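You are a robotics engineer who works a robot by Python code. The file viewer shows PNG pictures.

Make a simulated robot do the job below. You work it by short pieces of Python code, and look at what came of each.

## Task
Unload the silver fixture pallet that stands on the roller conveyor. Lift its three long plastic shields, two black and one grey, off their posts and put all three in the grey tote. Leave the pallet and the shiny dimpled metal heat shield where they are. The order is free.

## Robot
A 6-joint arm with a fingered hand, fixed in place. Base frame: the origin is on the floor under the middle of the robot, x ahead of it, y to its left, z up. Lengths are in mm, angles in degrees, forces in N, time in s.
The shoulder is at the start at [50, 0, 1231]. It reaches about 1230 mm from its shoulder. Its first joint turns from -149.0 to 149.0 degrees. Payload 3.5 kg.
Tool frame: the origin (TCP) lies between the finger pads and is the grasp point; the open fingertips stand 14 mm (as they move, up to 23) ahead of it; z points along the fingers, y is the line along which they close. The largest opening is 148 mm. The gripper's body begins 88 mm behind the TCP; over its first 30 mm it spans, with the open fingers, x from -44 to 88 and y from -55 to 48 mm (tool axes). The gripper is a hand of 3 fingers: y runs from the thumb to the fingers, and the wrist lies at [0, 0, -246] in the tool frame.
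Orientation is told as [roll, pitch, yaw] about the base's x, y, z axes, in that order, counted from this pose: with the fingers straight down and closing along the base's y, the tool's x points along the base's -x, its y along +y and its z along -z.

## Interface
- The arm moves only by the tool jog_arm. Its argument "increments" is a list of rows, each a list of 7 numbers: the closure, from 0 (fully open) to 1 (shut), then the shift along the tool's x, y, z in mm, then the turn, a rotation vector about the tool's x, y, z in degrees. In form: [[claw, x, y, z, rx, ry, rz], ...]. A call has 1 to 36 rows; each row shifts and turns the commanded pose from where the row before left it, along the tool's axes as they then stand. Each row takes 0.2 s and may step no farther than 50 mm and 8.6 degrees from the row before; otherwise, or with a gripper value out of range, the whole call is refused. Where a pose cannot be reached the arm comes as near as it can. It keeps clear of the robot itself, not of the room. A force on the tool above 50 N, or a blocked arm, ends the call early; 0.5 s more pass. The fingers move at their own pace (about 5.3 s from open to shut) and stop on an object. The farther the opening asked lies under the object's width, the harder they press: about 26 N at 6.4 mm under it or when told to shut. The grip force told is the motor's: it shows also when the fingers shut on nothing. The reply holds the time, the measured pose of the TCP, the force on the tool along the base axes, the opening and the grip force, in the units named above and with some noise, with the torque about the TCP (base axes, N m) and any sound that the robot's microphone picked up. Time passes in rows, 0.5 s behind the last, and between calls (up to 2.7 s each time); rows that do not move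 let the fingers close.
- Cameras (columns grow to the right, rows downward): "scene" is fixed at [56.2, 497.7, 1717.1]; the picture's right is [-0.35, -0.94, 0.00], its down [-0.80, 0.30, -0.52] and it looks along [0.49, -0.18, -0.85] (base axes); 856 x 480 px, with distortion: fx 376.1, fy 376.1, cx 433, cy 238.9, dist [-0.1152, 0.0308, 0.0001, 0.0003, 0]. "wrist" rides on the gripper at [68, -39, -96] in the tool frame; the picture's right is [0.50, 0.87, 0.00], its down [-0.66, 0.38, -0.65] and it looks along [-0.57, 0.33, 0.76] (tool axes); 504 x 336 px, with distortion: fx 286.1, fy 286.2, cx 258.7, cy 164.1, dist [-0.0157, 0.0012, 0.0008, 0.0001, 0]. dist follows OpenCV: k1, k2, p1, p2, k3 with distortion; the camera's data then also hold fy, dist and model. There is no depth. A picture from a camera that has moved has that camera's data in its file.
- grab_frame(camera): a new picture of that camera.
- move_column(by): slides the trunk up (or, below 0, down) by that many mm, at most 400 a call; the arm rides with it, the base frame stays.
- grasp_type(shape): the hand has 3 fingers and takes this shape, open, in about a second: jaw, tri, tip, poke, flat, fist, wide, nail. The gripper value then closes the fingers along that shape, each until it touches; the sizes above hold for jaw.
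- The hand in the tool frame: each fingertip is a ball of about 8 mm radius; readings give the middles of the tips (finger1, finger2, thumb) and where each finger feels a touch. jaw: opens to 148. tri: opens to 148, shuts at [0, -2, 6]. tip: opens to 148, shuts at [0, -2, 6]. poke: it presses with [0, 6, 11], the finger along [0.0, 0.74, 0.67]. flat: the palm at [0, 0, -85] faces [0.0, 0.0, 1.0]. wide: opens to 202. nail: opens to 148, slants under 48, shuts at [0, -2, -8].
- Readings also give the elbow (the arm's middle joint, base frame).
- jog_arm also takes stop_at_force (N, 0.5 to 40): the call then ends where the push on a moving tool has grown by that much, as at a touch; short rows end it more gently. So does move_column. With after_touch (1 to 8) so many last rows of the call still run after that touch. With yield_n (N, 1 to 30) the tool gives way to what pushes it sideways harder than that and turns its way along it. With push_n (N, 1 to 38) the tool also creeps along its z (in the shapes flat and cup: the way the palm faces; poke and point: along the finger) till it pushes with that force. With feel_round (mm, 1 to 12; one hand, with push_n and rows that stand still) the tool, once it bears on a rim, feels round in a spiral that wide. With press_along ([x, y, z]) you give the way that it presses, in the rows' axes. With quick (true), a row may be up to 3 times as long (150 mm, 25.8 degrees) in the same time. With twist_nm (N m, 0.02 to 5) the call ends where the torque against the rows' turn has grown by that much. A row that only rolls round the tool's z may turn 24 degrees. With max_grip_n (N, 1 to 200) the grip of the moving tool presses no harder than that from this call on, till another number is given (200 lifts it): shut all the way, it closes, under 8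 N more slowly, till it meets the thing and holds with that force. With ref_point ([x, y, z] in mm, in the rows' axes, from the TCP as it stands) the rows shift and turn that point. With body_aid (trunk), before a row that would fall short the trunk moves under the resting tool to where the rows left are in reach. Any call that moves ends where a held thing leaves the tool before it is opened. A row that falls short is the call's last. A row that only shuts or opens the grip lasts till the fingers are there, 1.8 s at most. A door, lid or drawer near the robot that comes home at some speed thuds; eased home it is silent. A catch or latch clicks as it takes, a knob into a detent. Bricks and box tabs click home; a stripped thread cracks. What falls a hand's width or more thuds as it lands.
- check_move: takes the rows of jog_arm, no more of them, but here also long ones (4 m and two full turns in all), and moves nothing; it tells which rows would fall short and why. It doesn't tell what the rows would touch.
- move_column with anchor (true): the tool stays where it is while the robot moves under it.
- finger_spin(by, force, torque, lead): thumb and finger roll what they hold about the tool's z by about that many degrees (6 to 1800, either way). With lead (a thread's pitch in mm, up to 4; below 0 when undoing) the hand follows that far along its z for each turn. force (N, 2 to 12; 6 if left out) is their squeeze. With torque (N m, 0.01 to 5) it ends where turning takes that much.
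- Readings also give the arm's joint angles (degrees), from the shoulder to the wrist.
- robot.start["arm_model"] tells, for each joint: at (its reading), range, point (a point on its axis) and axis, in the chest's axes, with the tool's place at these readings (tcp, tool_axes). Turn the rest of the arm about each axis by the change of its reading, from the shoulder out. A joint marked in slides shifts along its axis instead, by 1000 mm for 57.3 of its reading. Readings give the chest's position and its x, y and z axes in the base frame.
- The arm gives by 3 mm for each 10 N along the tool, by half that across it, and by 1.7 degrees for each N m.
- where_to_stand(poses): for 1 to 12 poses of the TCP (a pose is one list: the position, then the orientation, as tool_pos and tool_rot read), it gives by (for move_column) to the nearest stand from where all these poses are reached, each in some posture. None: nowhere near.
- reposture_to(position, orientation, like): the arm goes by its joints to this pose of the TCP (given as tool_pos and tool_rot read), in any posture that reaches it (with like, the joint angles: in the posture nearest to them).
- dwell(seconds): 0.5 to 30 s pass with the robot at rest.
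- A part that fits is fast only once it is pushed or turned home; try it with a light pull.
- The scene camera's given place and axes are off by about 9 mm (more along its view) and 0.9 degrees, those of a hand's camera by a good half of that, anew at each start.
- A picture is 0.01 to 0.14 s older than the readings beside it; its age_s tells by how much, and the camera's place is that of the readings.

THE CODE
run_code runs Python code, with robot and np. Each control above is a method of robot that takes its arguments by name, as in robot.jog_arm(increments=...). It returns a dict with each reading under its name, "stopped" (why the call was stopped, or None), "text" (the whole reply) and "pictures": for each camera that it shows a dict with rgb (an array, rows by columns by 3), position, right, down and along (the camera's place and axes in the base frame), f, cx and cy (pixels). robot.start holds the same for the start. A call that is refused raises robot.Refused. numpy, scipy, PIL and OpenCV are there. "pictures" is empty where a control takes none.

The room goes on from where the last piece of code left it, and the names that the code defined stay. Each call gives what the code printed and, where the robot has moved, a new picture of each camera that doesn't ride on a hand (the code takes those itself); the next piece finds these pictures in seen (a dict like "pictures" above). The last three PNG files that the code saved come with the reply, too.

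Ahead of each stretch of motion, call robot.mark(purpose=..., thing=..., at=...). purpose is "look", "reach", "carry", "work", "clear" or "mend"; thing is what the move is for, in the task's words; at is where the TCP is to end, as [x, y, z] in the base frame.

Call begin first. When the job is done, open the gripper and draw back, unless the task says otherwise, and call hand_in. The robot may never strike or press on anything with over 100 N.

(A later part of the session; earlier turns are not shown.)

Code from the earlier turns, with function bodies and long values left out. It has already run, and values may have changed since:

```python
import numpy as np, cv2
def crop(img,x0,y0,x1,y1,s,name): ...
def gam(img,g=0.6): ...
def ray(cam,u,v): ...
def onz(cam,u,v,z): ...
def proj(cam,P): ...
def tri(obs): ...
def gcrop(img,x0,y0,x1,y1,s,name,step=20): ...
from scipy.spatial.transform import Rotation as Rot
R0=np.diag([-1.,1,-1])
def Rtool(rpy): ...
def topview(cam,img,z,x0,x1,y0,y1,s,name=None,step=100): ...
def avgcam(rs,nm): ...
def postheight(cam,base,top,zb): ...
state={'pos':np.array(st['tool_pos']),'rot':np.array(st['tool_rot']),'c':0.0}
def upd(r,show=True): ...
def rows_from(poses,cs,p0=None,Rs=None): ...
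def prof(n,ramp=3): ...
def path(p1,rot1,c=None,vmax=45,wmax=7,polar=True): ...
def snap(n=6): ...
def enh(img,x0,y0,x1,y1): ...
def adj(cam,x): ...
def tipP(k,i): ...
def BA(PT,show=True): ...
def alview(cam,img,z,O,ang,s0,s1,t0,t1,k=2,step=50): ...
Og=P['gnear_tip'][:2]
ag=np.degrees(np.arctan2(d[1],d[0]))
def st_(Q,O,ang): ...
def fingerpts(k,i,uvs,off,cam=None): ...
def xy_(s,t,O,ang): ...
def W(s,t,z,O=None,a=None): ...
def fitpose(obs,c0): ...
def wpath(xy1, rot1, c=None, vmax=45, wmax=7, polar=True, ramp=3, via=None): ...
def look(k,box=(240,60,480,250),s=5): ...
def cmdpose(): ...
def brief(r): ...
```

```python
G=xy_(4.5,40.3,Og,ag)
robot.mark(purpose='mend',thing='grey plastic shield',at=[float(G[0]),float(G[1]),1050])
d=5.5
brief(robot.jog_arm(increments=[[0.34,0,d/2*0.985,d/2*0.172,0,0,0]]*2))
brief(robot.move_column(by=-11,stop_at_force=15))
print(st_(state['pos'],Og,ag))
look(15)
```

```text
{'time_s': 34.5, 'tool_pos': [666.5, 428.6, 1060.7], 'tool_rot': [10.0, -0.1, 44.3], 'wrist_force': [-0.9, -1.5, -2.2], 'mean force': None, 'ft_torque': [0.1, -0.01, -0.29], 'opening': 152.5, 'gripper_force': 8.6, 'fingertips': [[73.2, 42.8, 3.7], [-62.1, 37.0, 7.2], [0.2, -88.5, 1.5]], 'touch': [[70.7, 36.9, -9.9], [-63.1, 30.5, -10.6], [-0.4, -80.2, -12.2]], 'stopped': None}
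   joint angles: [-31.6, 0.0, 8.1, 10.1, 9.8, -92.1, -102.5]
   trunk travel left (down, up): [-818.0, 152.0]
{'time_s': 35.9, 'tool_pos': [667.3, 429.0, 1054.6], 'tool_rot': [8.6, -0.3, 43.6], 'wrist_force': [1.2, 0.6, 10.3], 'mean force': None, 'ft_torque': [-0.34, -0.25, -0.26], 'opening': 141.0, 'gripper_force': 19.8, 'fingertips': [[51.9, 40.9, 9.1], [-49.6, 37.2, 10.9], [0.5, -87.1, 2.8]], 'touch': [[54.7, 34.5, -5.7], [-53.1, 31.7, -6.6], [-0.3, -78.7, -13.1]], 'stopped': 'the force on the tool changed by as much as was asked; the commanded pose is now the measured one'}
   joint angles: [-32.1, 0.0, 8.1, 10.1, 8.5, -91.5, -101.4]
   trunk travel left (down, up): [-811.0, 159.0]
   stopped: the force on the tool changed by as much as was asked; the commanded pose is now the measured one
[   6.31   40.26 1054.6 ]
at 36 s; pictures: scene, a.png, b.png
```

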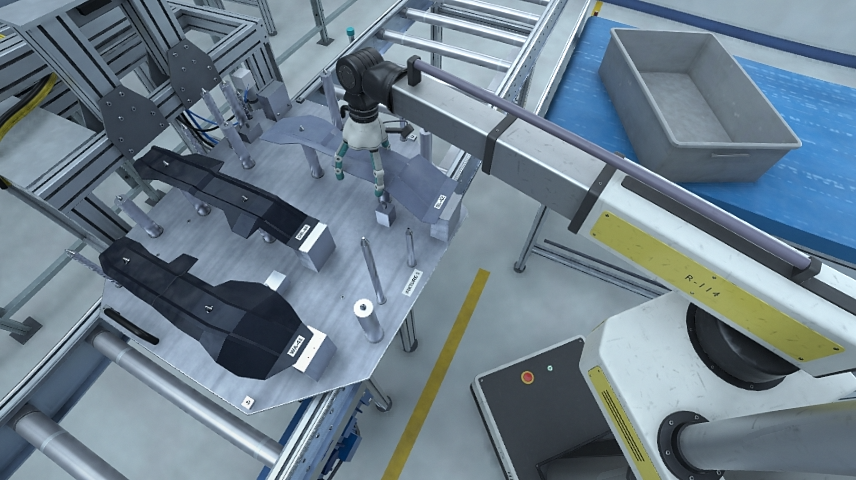

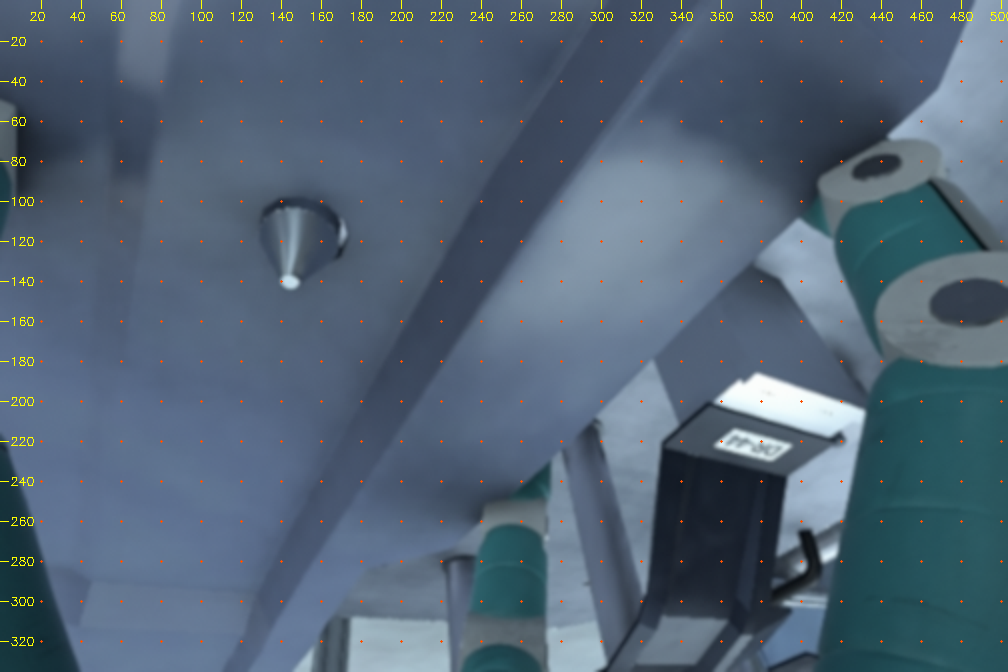

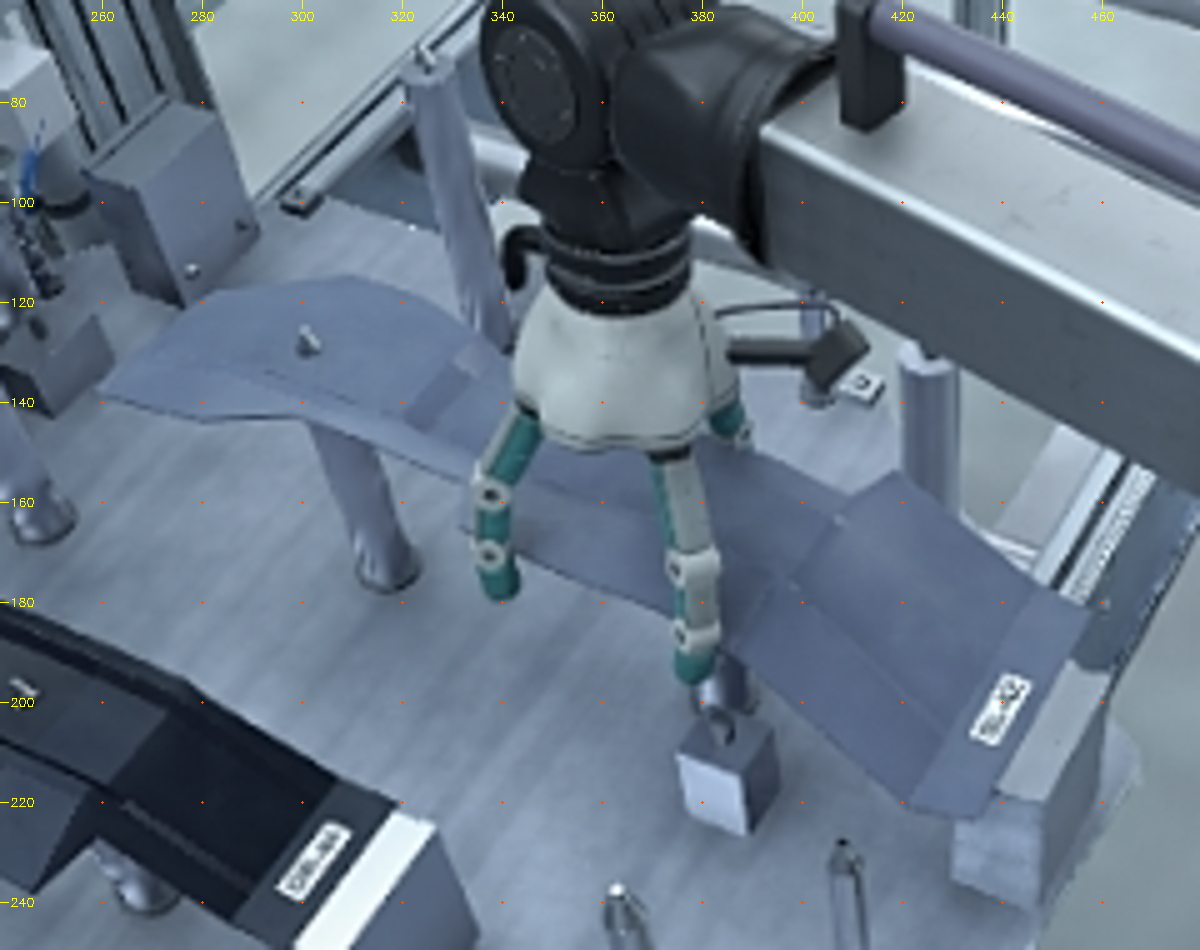

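```python
robot.mark(purpose='carry',thing='grey plastic shield',at=[700,-640,900])
brief(robot.move_column(by=12))
look(16)
```

```text
{'time_s': 36.8, 'tool_pos': [666.6, 432.4, 1063.8], 'tool_rot': [9.0, -0.1, 44.1], 'wrist_force': [0.6, 3.7, 4.4], 'mean force': None, 'ft_torque': [-0.25, -0.2, 0.0], 'opening': 135.8, 'gripper_force': 15.6, 'fingertips': [[50.7, 36.8, 10.2], [-47.5, 31.9, 11.1], [-0.1, -88.8, 2.4]], 'touch': [[54.5, 30.8, -4.4], [-51.6, 28.2, -4.4], [-0.1, -83.1, -2.6]], 'stopped': None}
   joint angles: [-32.0, 0.0, 8.1, 10.1, 8.9, -91.8, -102.0]
   trunk travel left (down, up): [-823.0, 147.0]
at 37 s; pictures: scene, a.png, b.png
```

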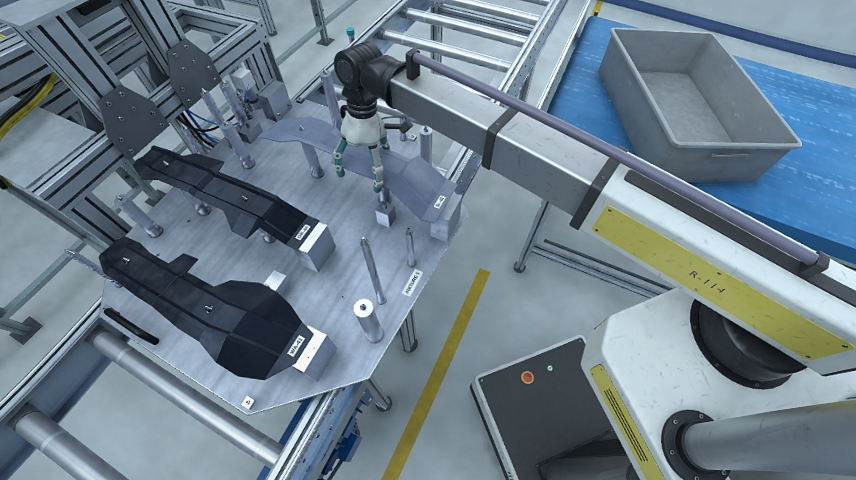

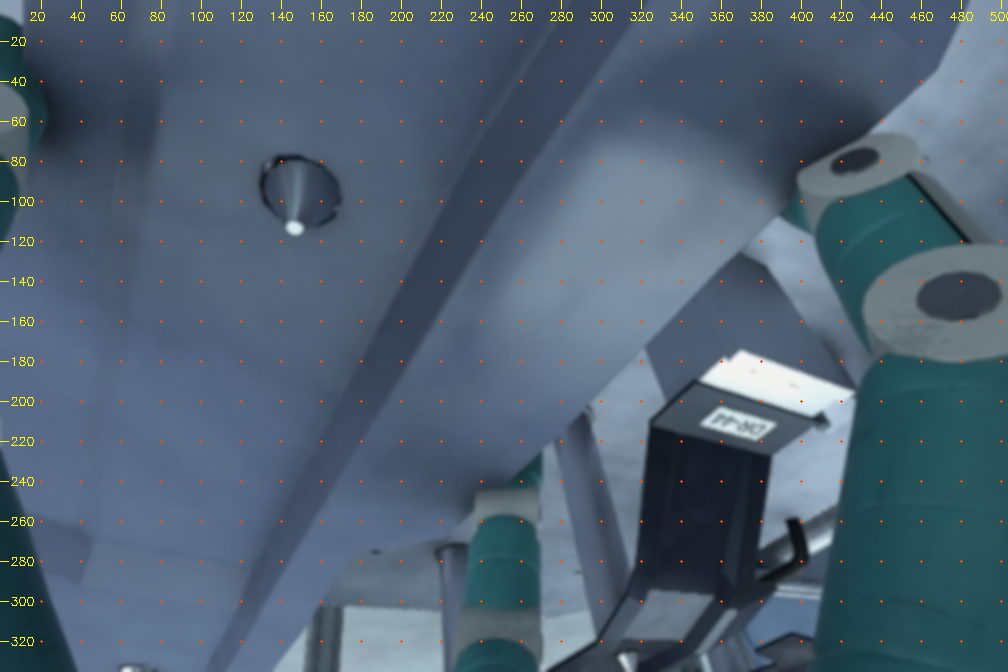

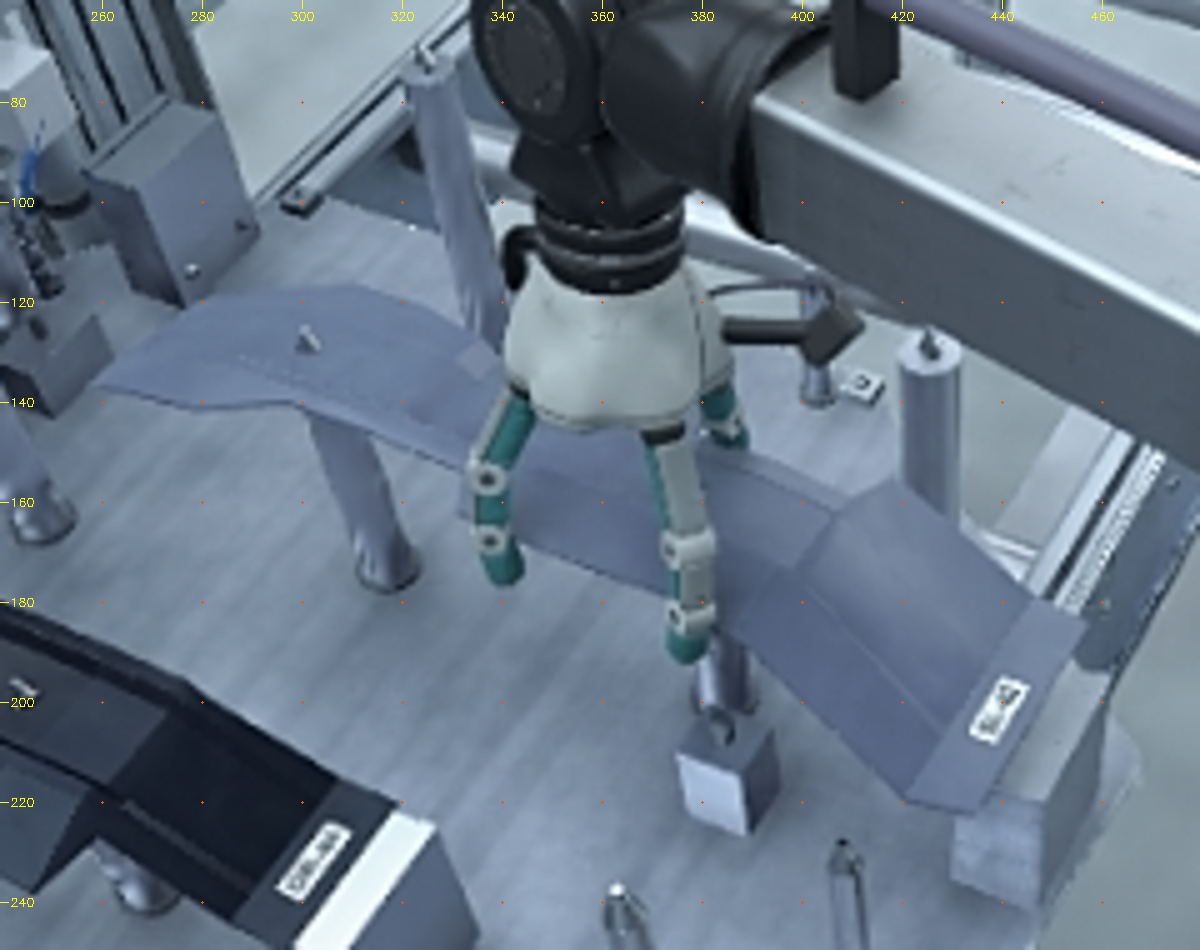

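```python
brief(robot.move_column(by=8,stop_at_force=30))
look(17)
```

```text
{'time_s': 38.1, 'tool_pos': [666.4, 430.1, 1073.3], 'tool_rot': [8.2, 0.0, 44.4], 'wrist_force': [-1.1, 4.9, 10.8], 'mean force': None, 'ft_torque': [-0.58, -0.51, 0.04], 'opening': 137.9, 'gripper_force': 9.4, 'fingertips': [[59.7, 35.5, 9.0], [-51.5, 30.8, 10.4], [0.0, -86.6, 2.8]], 'touch': [[59.7, 30.2, -5.0], [-54.3, 26.0, -3.6], [0.0, -84.2, 6.3]], 'stopped': None}
   joint angles: [-32.3, 0.0, 8.1, 10.1, 8.0, -91.7, -101.9]
   trunk travel left (down, up): [-831.0, 139.0]
at 38 s; pictures: scene, a.png, b.png
```

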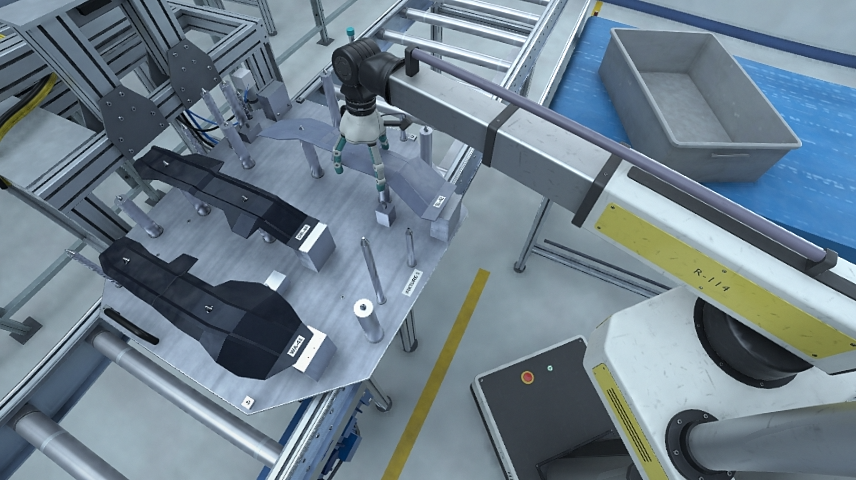

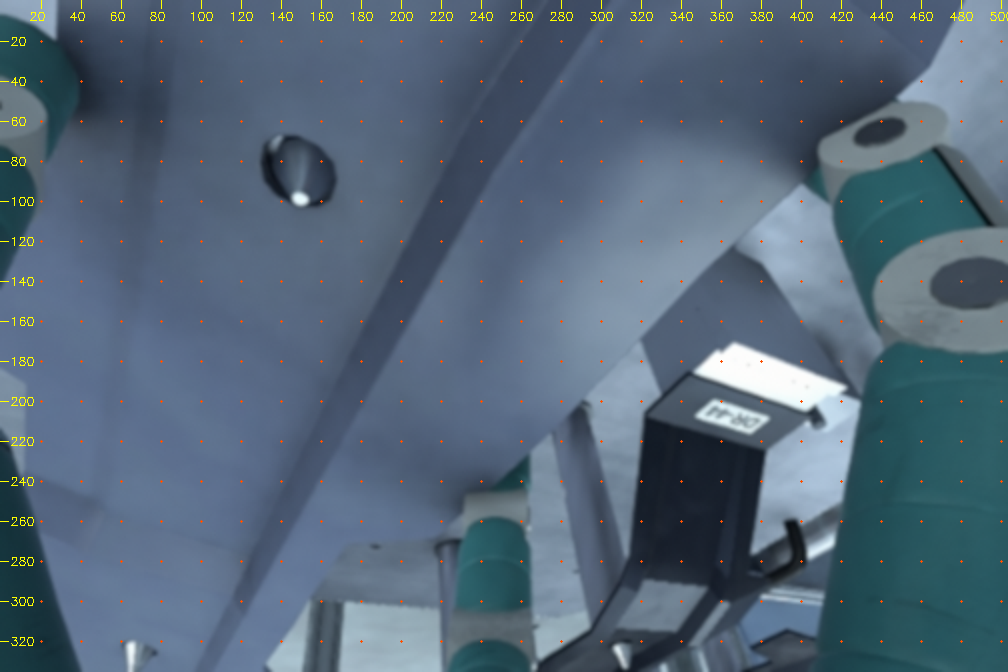

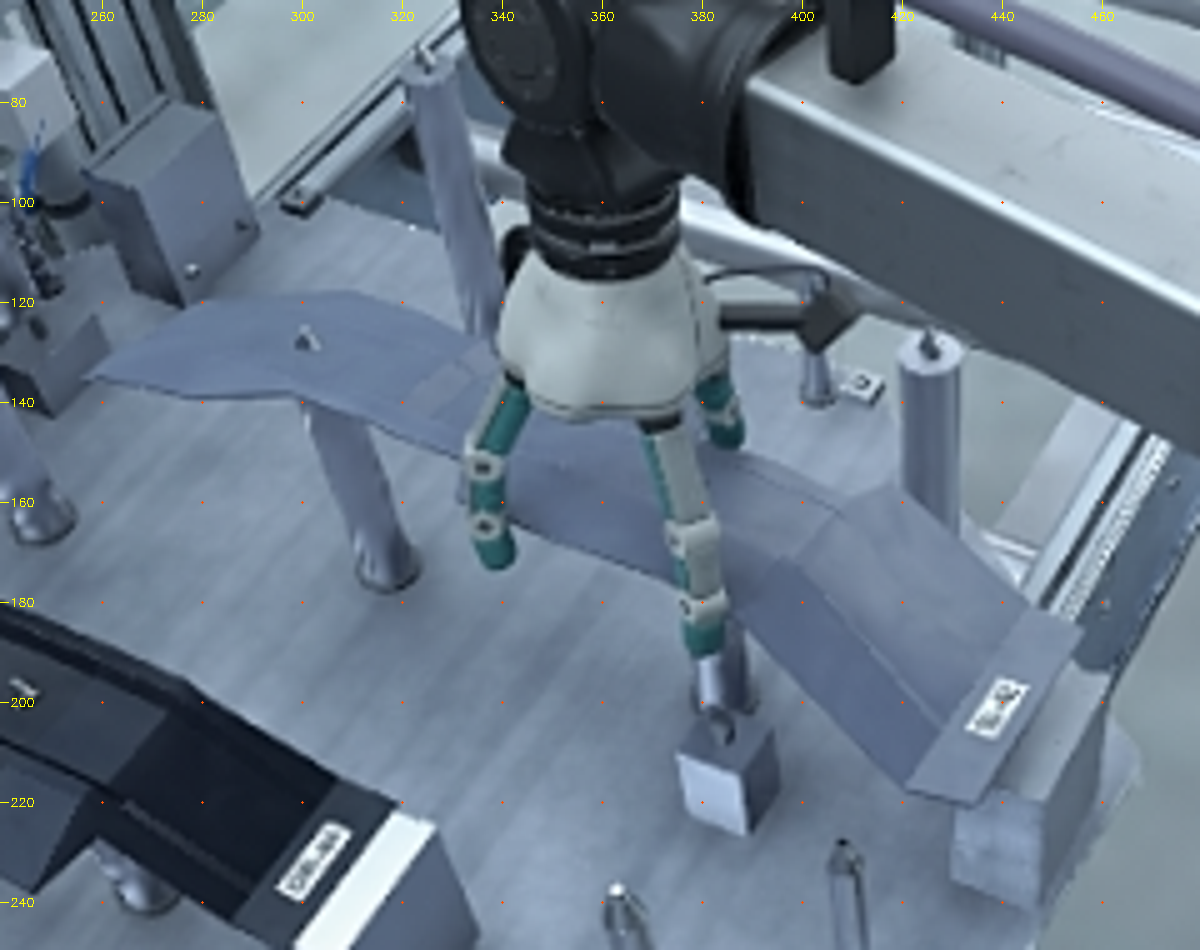

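```python
def sync():
    p,r=cmdpose(); state['pos']=p; state['rot']=r
def Rchord(ang,roll,pitch,tw=-30):
    return Rot.from_euler('ZXY',[ang,roll,-pitch],degrees=True).as_matrix()@Rot.from_euler('z',tw,degrees=True).as_matrix()@R0
Rc=Rchord(ag,8.8,27); cc=np.array([23.4,-13.5,-12])
Tc=W(113,-2,1057.3)-Rc@cc; print(Tc,st_(Tc,Og,ag))
E=np.array([[.866,.5,0],[-.866,.5,0],[0,-1,0]])
for r_,z_ in [(70,9),(48,7.5)]:
    print([st_(Tc+Rc@(e*r_+[0,0,z_]),Og,ag).round(1).tolist() for e in E])
print('cam',st_(Tc+Rc@[82,-47,-85],Og,ag))
robot.mark(purpose='mend',thing='grey plastic shield',at=[float(v) for v in Tc])
state['c']=0.13
brief(robot.jog_arm(increments=[[0.13,0,0,0,0,0,0]]))
brief(robot.move_column(by=18))
sync()
rows=wpath(Tc,Rc,c=0.386,polar=False,vmax=30,wmax=6)
print(len(rows),robot.check_move(increments=rows)['text'])
for (q,Q),row in zip(state['plan'],rows):
    r_=(202*(1-row[0])+16)/2; print([st_(q+Q@(e*r_+[0,0,np.interp(r_,[60,70,85,95,110],[10,9,4,-2,-12])]),Og,ag).round().tolist() for e in E])
look(18)
```

```text
[ 794.11  494.41 1058.85] [ 142.52   -2.25 1058.85]
[[115.4, 61.3, 1044.5], [209.0, -5.9, 1082.3], [115.4, -58.5, 1026.0]]
[[124.5, 41.5, 1047.8], [188.7, -4.6, 1073.8], [124.5, -40.6, 1035.1]]
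cam [  19.72   -6.98 1091.34]
{'time_s': 41.0, 'tool_pos': [668.8, 429.9, 1071.6], 'tool_rot': [7.7, 0.0, 44.1], 'wrist_force': [-0.4, 0.2, 0.7], 'mean force': [0.08, -0.12, 0.92], 'ft_torque': [0.0, -0.01, -0.03], 'opening': 174.5, 'gripper_force': 0.1, 'fingertips': [[83.1, 48.2, -2.8], [-82.8, 47.9, -1.9], [-0.1, -95.6, -2.6]], 'touch': None, 'stopped': None}
   joint angles: [-32.4, 0.0, 8.1, 10.1, 7.5, -91.5, -101.6]
   trunk travel left (down, up): [-831.0, 139.0]
{'time_s': 41.8, 'tool_pos': [668.9, 431.4, 1090.3], 'tool_rot': [7.7, 0.0, 44.1], 'wrist_force': [-0.4, -0.2, -0.7], 'mean force': None, 'ft_torque': [-0.02, 0.03, -0.04], 'opening': 174.8, 'gripper_force': 0.0, 'fingertips': [[83.1, 48.2, -2.8], [-82.8, 47.9, -1.9], [-0.1, -95.6, -2.6]], 'touch': None, 'stopped': None}
   joint angles: [-32.4, 0.0, 8.1, 10.1, 7.5, -91.5, -101.6]
   trunk travel left (down, up): [-849.0, 121.0]
10 every row is in reach
fingertips at the last pose, as now bent (base frame): [[703.0, 524.0, 1111.0], [859.0, 549.0, 1162.0], [818.0, 407.0, 1086.0]]
[[-69.0, 89.0, 1098.0], [95.0, 85.0, 1100.0], [10.0, -54.0, 1080.0]]
[[-56.0, 91.0, 1096.0], [105.0, 80.0, 1102.0], [16.0, -53.0, 1078.0]]
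[[-36.0, 92.0, 1093.0], [119.0, 72.0, 1106.0], [26.0, -51.0, 1077.0]]
[[-8.0, 92.0, 1091.0], [137.0, 60.0, 1111.0], [41.0, -49.0, 1075.0]]
[[20.0, 89.0, 1091.0], [155.0, 47.0, 1116.0], [56.0, -49.0, 1075.0]]
[[48.0, 84.0, 1093.0], [171.0, 33.0, 1123.0], [73.0, -50.0, 1077.0]]
[[75.0, 77.0, 1096.0], [187.0, 18.0, 1130.0], [89.0, -52.0, 1079.0]]
[[95.0, 70.0, 1099.0], [198.0, 6.0, 1136.0], [102.0, -55.0, 1082.0]]
[[109.0, 64.0, 1102.0], [206.0, -2.0, 1139.0], [111.0, -57.0, 1084.0]]
[[115.0, 61.0, 1103.0], [209.0, -6.0, 1141.0], [115.0, -59.0, 1085.0]]
at 42 s; pictures: scene, a.png, b.png
```

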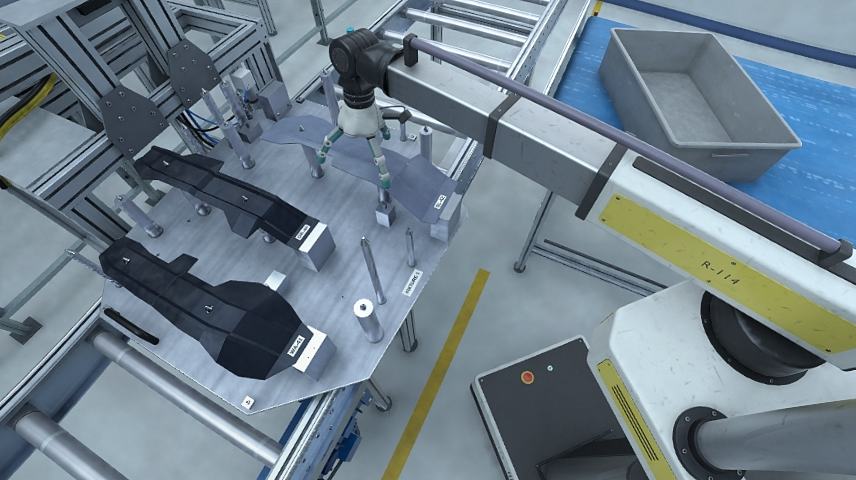

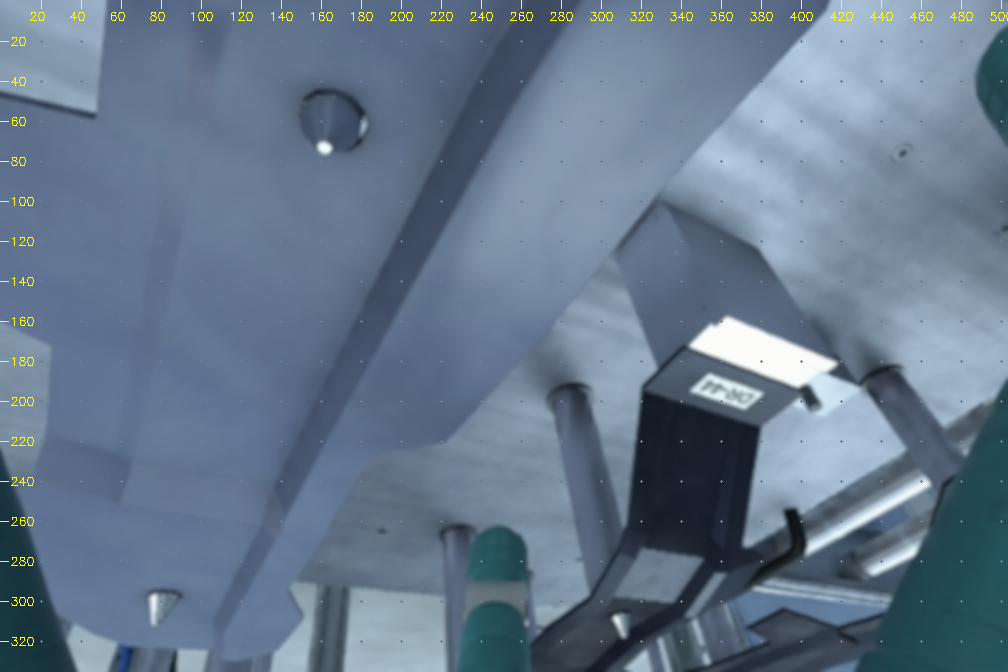

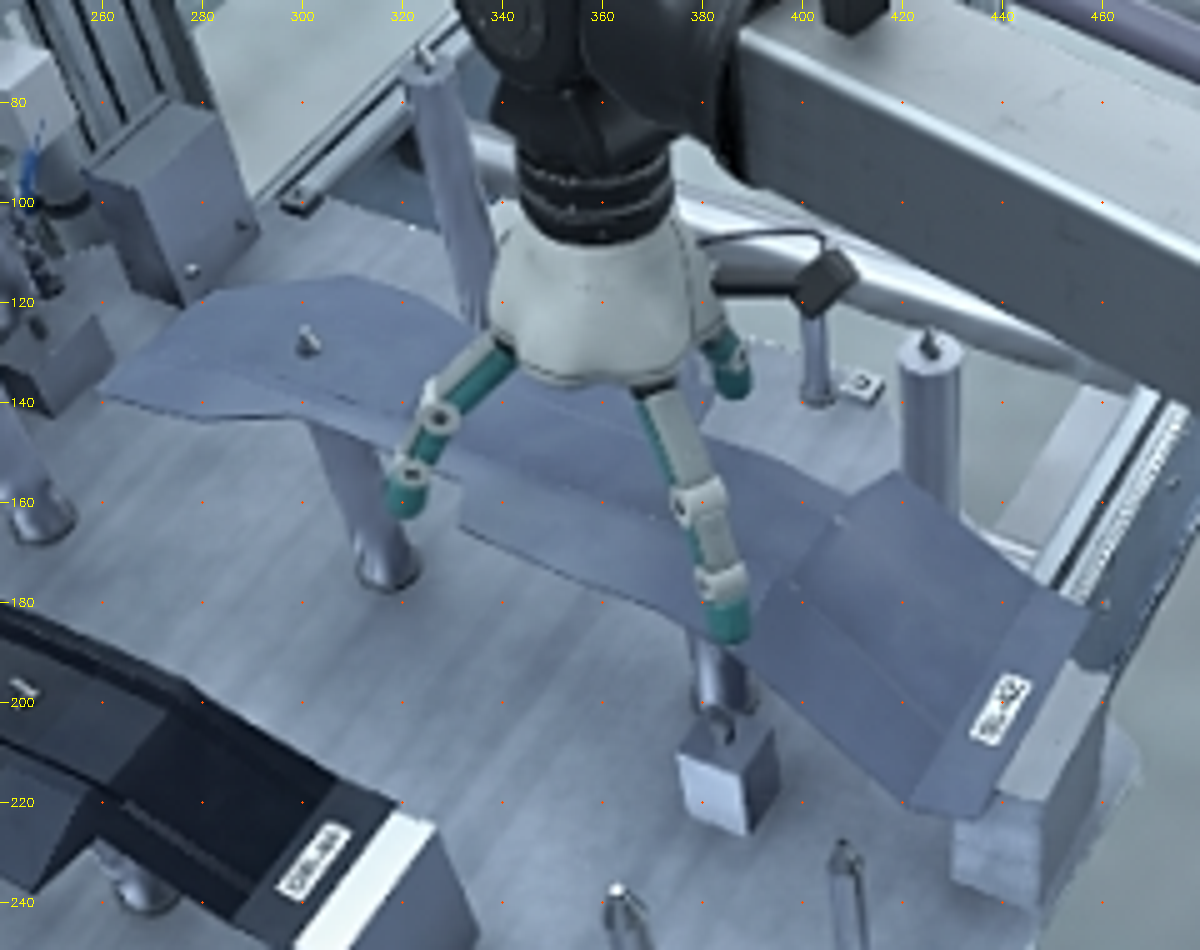

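```python
brief(robot.jog_arm(increments=rows)); state['c']=0.386
look(19)
print([st_(tipP(19,i),Og,ag).round(1).tolist() for i in range(3)], st_(state['pos'],Og,ag))
```

```text
{'time_s': 44.3, 'tool_pos': [793.7, 495.1, 1119.1], 'tool_rot': [22.2, -18.1, 9.0], 'wrist_force': [0.1, -0.1, 0.3], 'mean force': None, 'ft_torque': [0.02, -0.04, 0.02], 'opening': 123.4, 'gripper_force': 0.0, 'fingertips': [[56.3, 33.2, 7.2], [-57.8, 33.7, 6.3], [-0.4, -69.7, 6.7]], 'touch': None, 'stopped': None}
   joint angles: [-29.7, 0.0, 9.1, 11.1, 15.9, -66.2, -76.2]
   trunk travel left (down, up): [-849.0, 121.0]
[[117.2, 58.0, 1107.2], [205.2, -4.9, 1143.6], [115.1, -58.0, 1088.3]] [ 142.71   -1.47 1119.1 ]
at 44 s; pictures: scene, a.png, b.png
```

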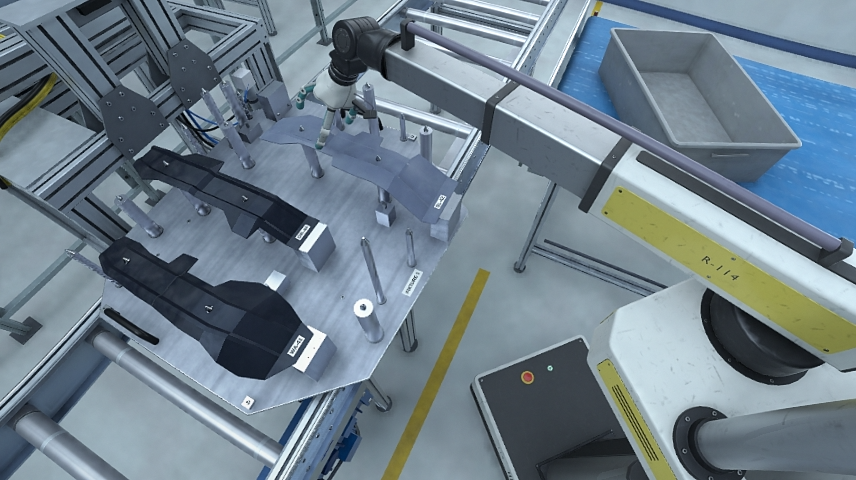

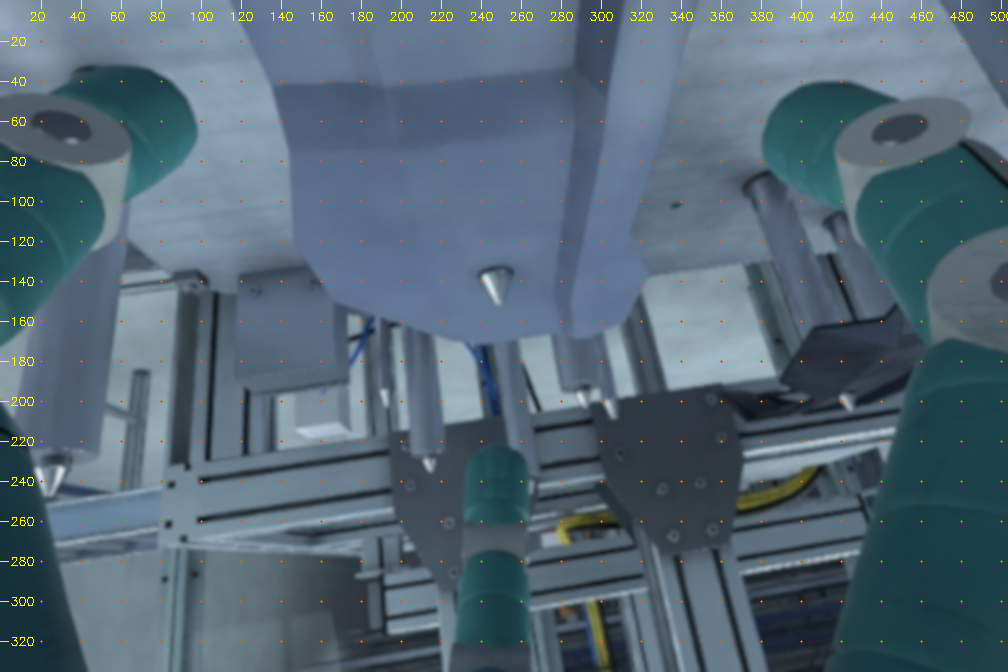

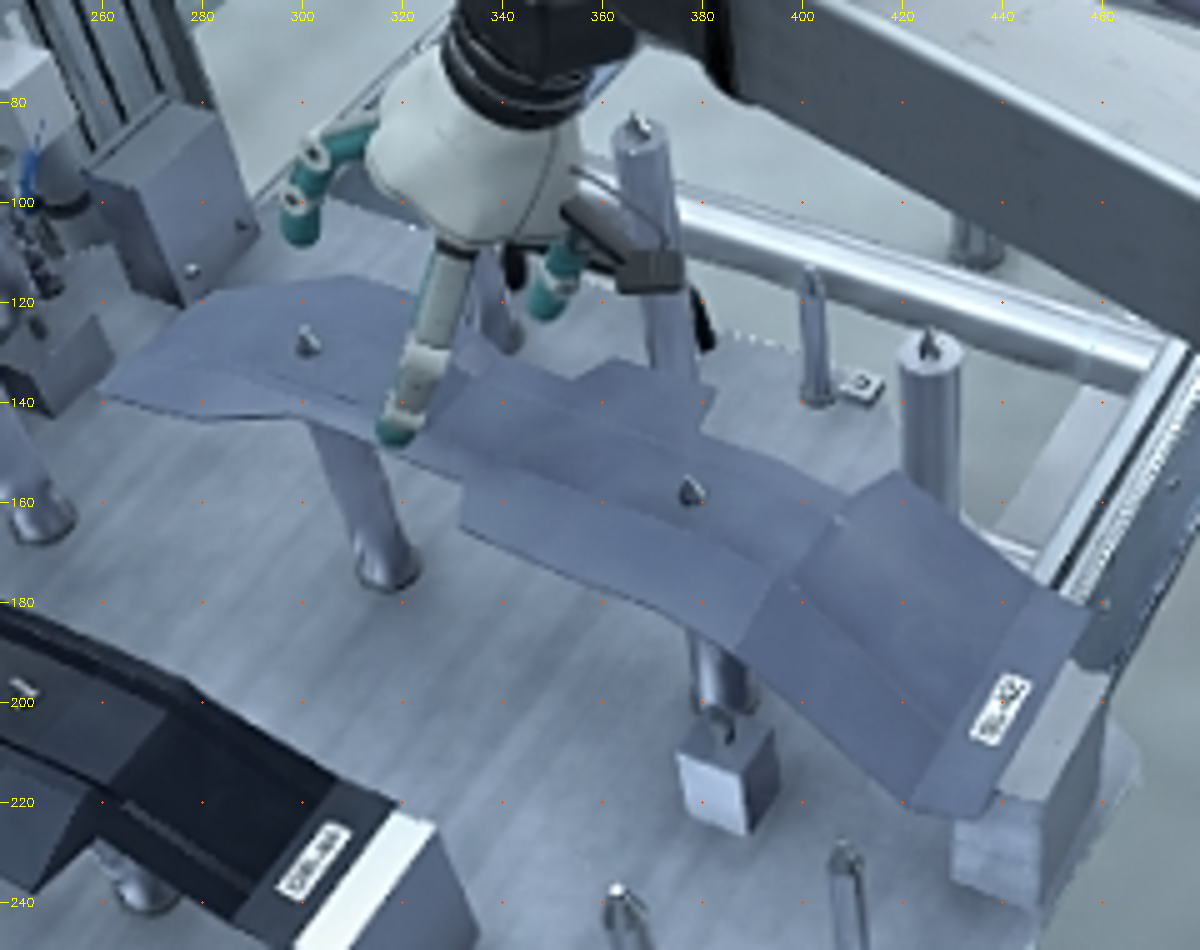

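```python
r=brief(robot.move_column(by=-60,stop_at_force=5))
look(20)
print([st_(tipP(20,i),Og,ag).round(1).tolist() for i in range(3)], st_(state['pos'],Og,ag))
```

```text
{'time_s': 48.5, 'tool_pos': [794.3, 494.9, 1057.1], 'tool_rot': [22.2, -18.2, 9.0], 'wrist_force': [0.5, 0.1, 0.3], 'mean force': None, 'ft_torque': [-0.02, -0.01, -0.02], 'opening': 120.4, 'gripper_force': 0.1, 'fingertips': [[60.2, 34.4, 5.3], [-60.7, 36.0, 6.4], [-0.2, -69.9, 6.0]], 'touch': None, 'stopped': None}
   joint angles: [-29.7, 0.0, 9.1, 11.0, 16.0, -66.1, -76.2]
   trunk travel left (down, up): [-789.0, 181.0]
[[114.2, 60.3, 1046.0], [208.7, -5.2, 1083.4], [114.9, -58.7, 1026.8]] [ 143.     -2.04 1057.1 ]
at 49 s; pictures: scene, a.png, b.png
```

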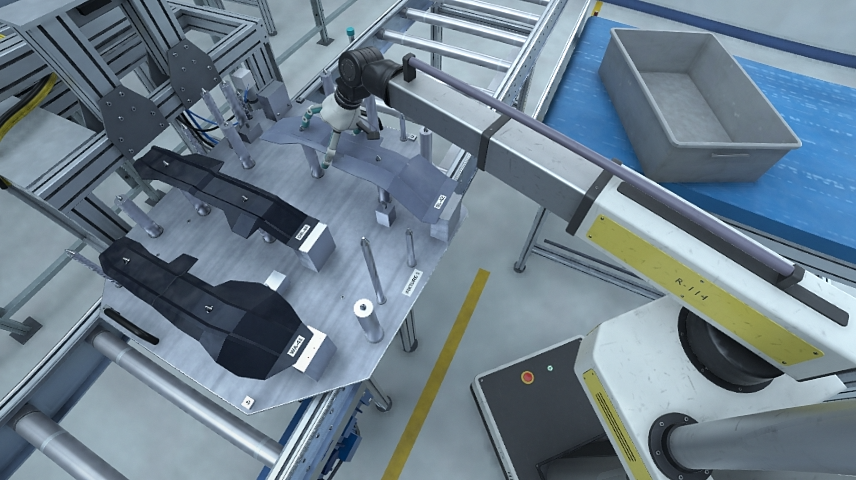

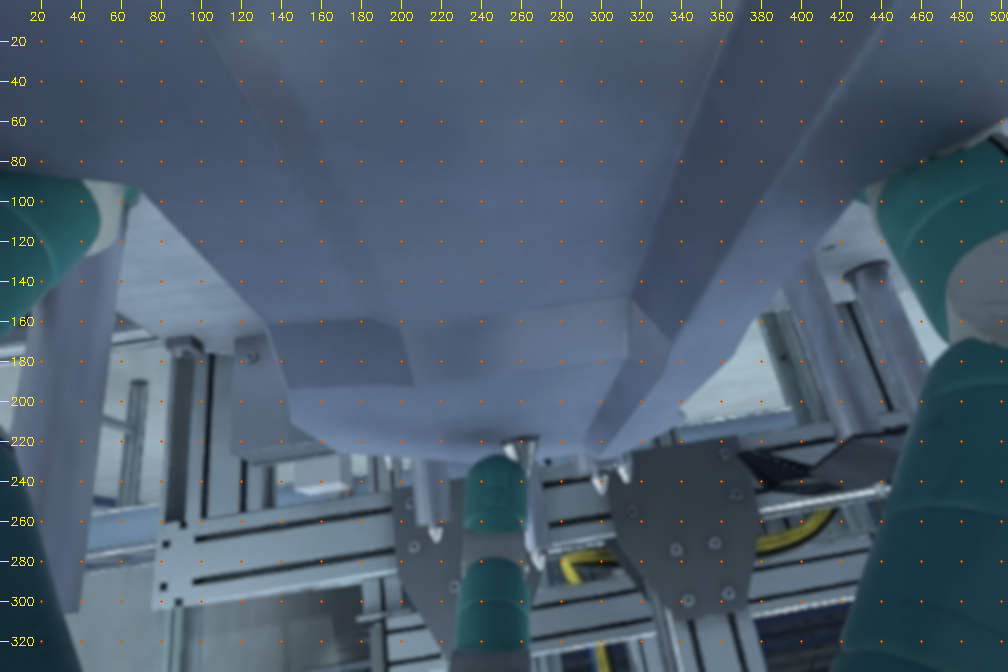

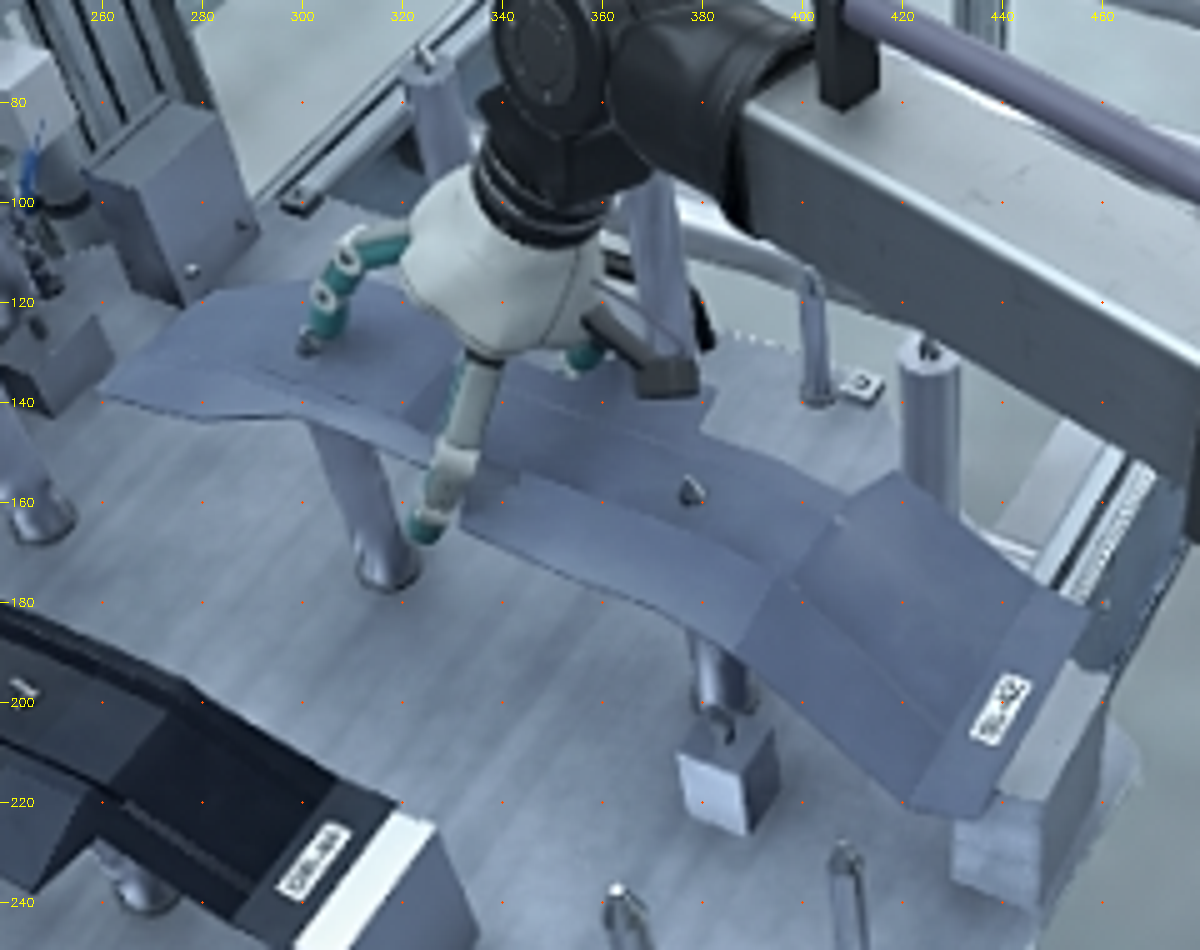

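```python
state['c']=0.63
r=brief(robot.jog_arm(increments=[[0.63,0,0,0,0,0,0]]*4))
look(21)
print([st_(tipP(21,i),Og,ag).round(1).tolist() for i in range(3)], st_(state['pos'],Og,ag))
```

```text
{'time_s': 50.8, 'tool_pos': [792.7, 495.4, 1062.9], 'tool_rot': [23.6, -20.1, 8.5], 'wrist_force': [-0.2, 1.6, 9.4], 'mean force': [-0.29, 0.1, 5.04], 'ft_torque': [0.78, -0.96, 0.03], 'opening': 81.5, 'gripper_force': 26.3, 'fingertips': [[37.7, 25.4, 2.8], [-35.1, 22.3, 4.4], [0.0, -52.9, 4.6]], 'touch': [[49.2, 27.9, -18.2], [-37.1, 19.2, 13.1], [3.1, -52.9, -15.9]], 'stopped': None}
   joint angles: [-29.6, 0.0, 8.9, 10.8, 16.8, -64.0, -77.1]
   trunk travel left (down, up): [-789.0, 181.0]
[[125.9, 41.6, 1057.1], [180.6, -1.1, 1079.6], [121.8, -43.4, 1039.1]] [ 142.21   -0.56 1062.9 ]
at 51 s; pictures: scene, a.png, b.png
```

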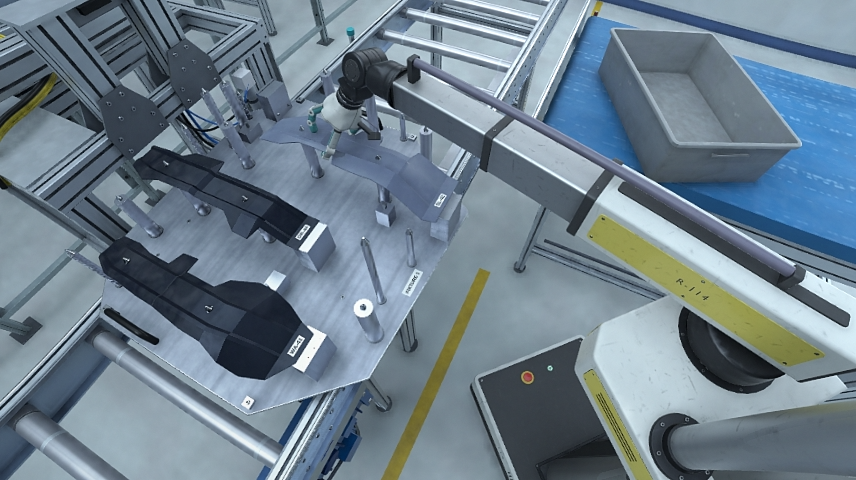

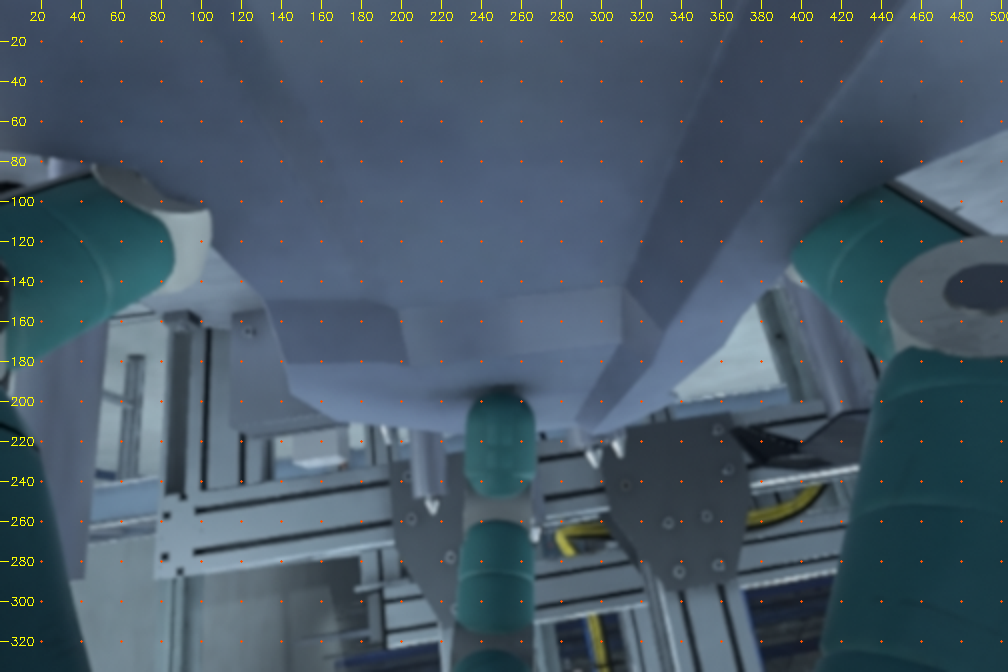

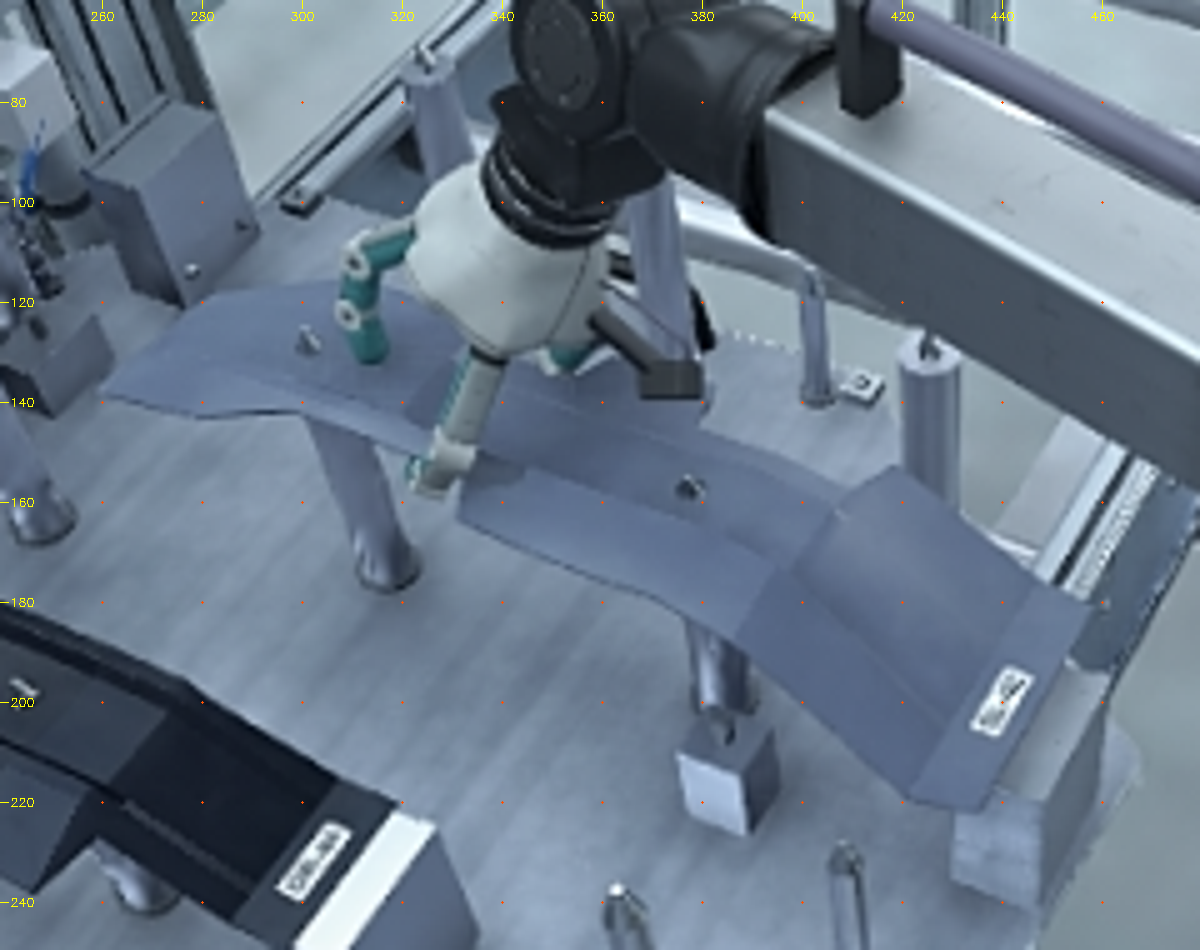

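```python
robot.mark(purpose='carry',thing='grey plastic shield',at=[780,-680,860])
r=brief(robot.move_column(by=30,stop_at_force=30))
look(22)
print([st_(tipP(22,i),Og,ag).round(1).tolist() for i in range(3)], st_(state['pos'],Og,ag))
```

```text
{'time_s': 53.4, 'tool_pos': [794.8, 494.2, 1087.8], 'tool_rot': [22.5, -18.5, 8.8], 'wrist_force': [-0.6, -0.4, -3.1], 'mean force': None, 'ft_torque': [0.2, -0.15, -0.03], 'opening': 80.4, 'gripper_force': 24.7, 'fingertips': [[39.0, 21.9, 3.5], [-32.0, 13.0, 3.6], [-0.2, -54.6, 5.0]], 'touch': [[49.6, 25.4, -19.4], [-34.5, 9.0, 13.1], [2.4, -54.2, -16.7]], 'stopped': None}
   joint angles: [-29.6, 0.0, 9.1, 11.0, 16.1, -65.8, -76.4]
   trunk travel left (down, up): [-819.0, 151.0]
[[124.2, 37.2, 1080.3], [174.9, -9.5, 1099.5], [121.2, -47.1, 1063.7]] [ 142.86   -2.88 1087.8 ]
at 53 s; pictures: scene, a.png, b.png
```

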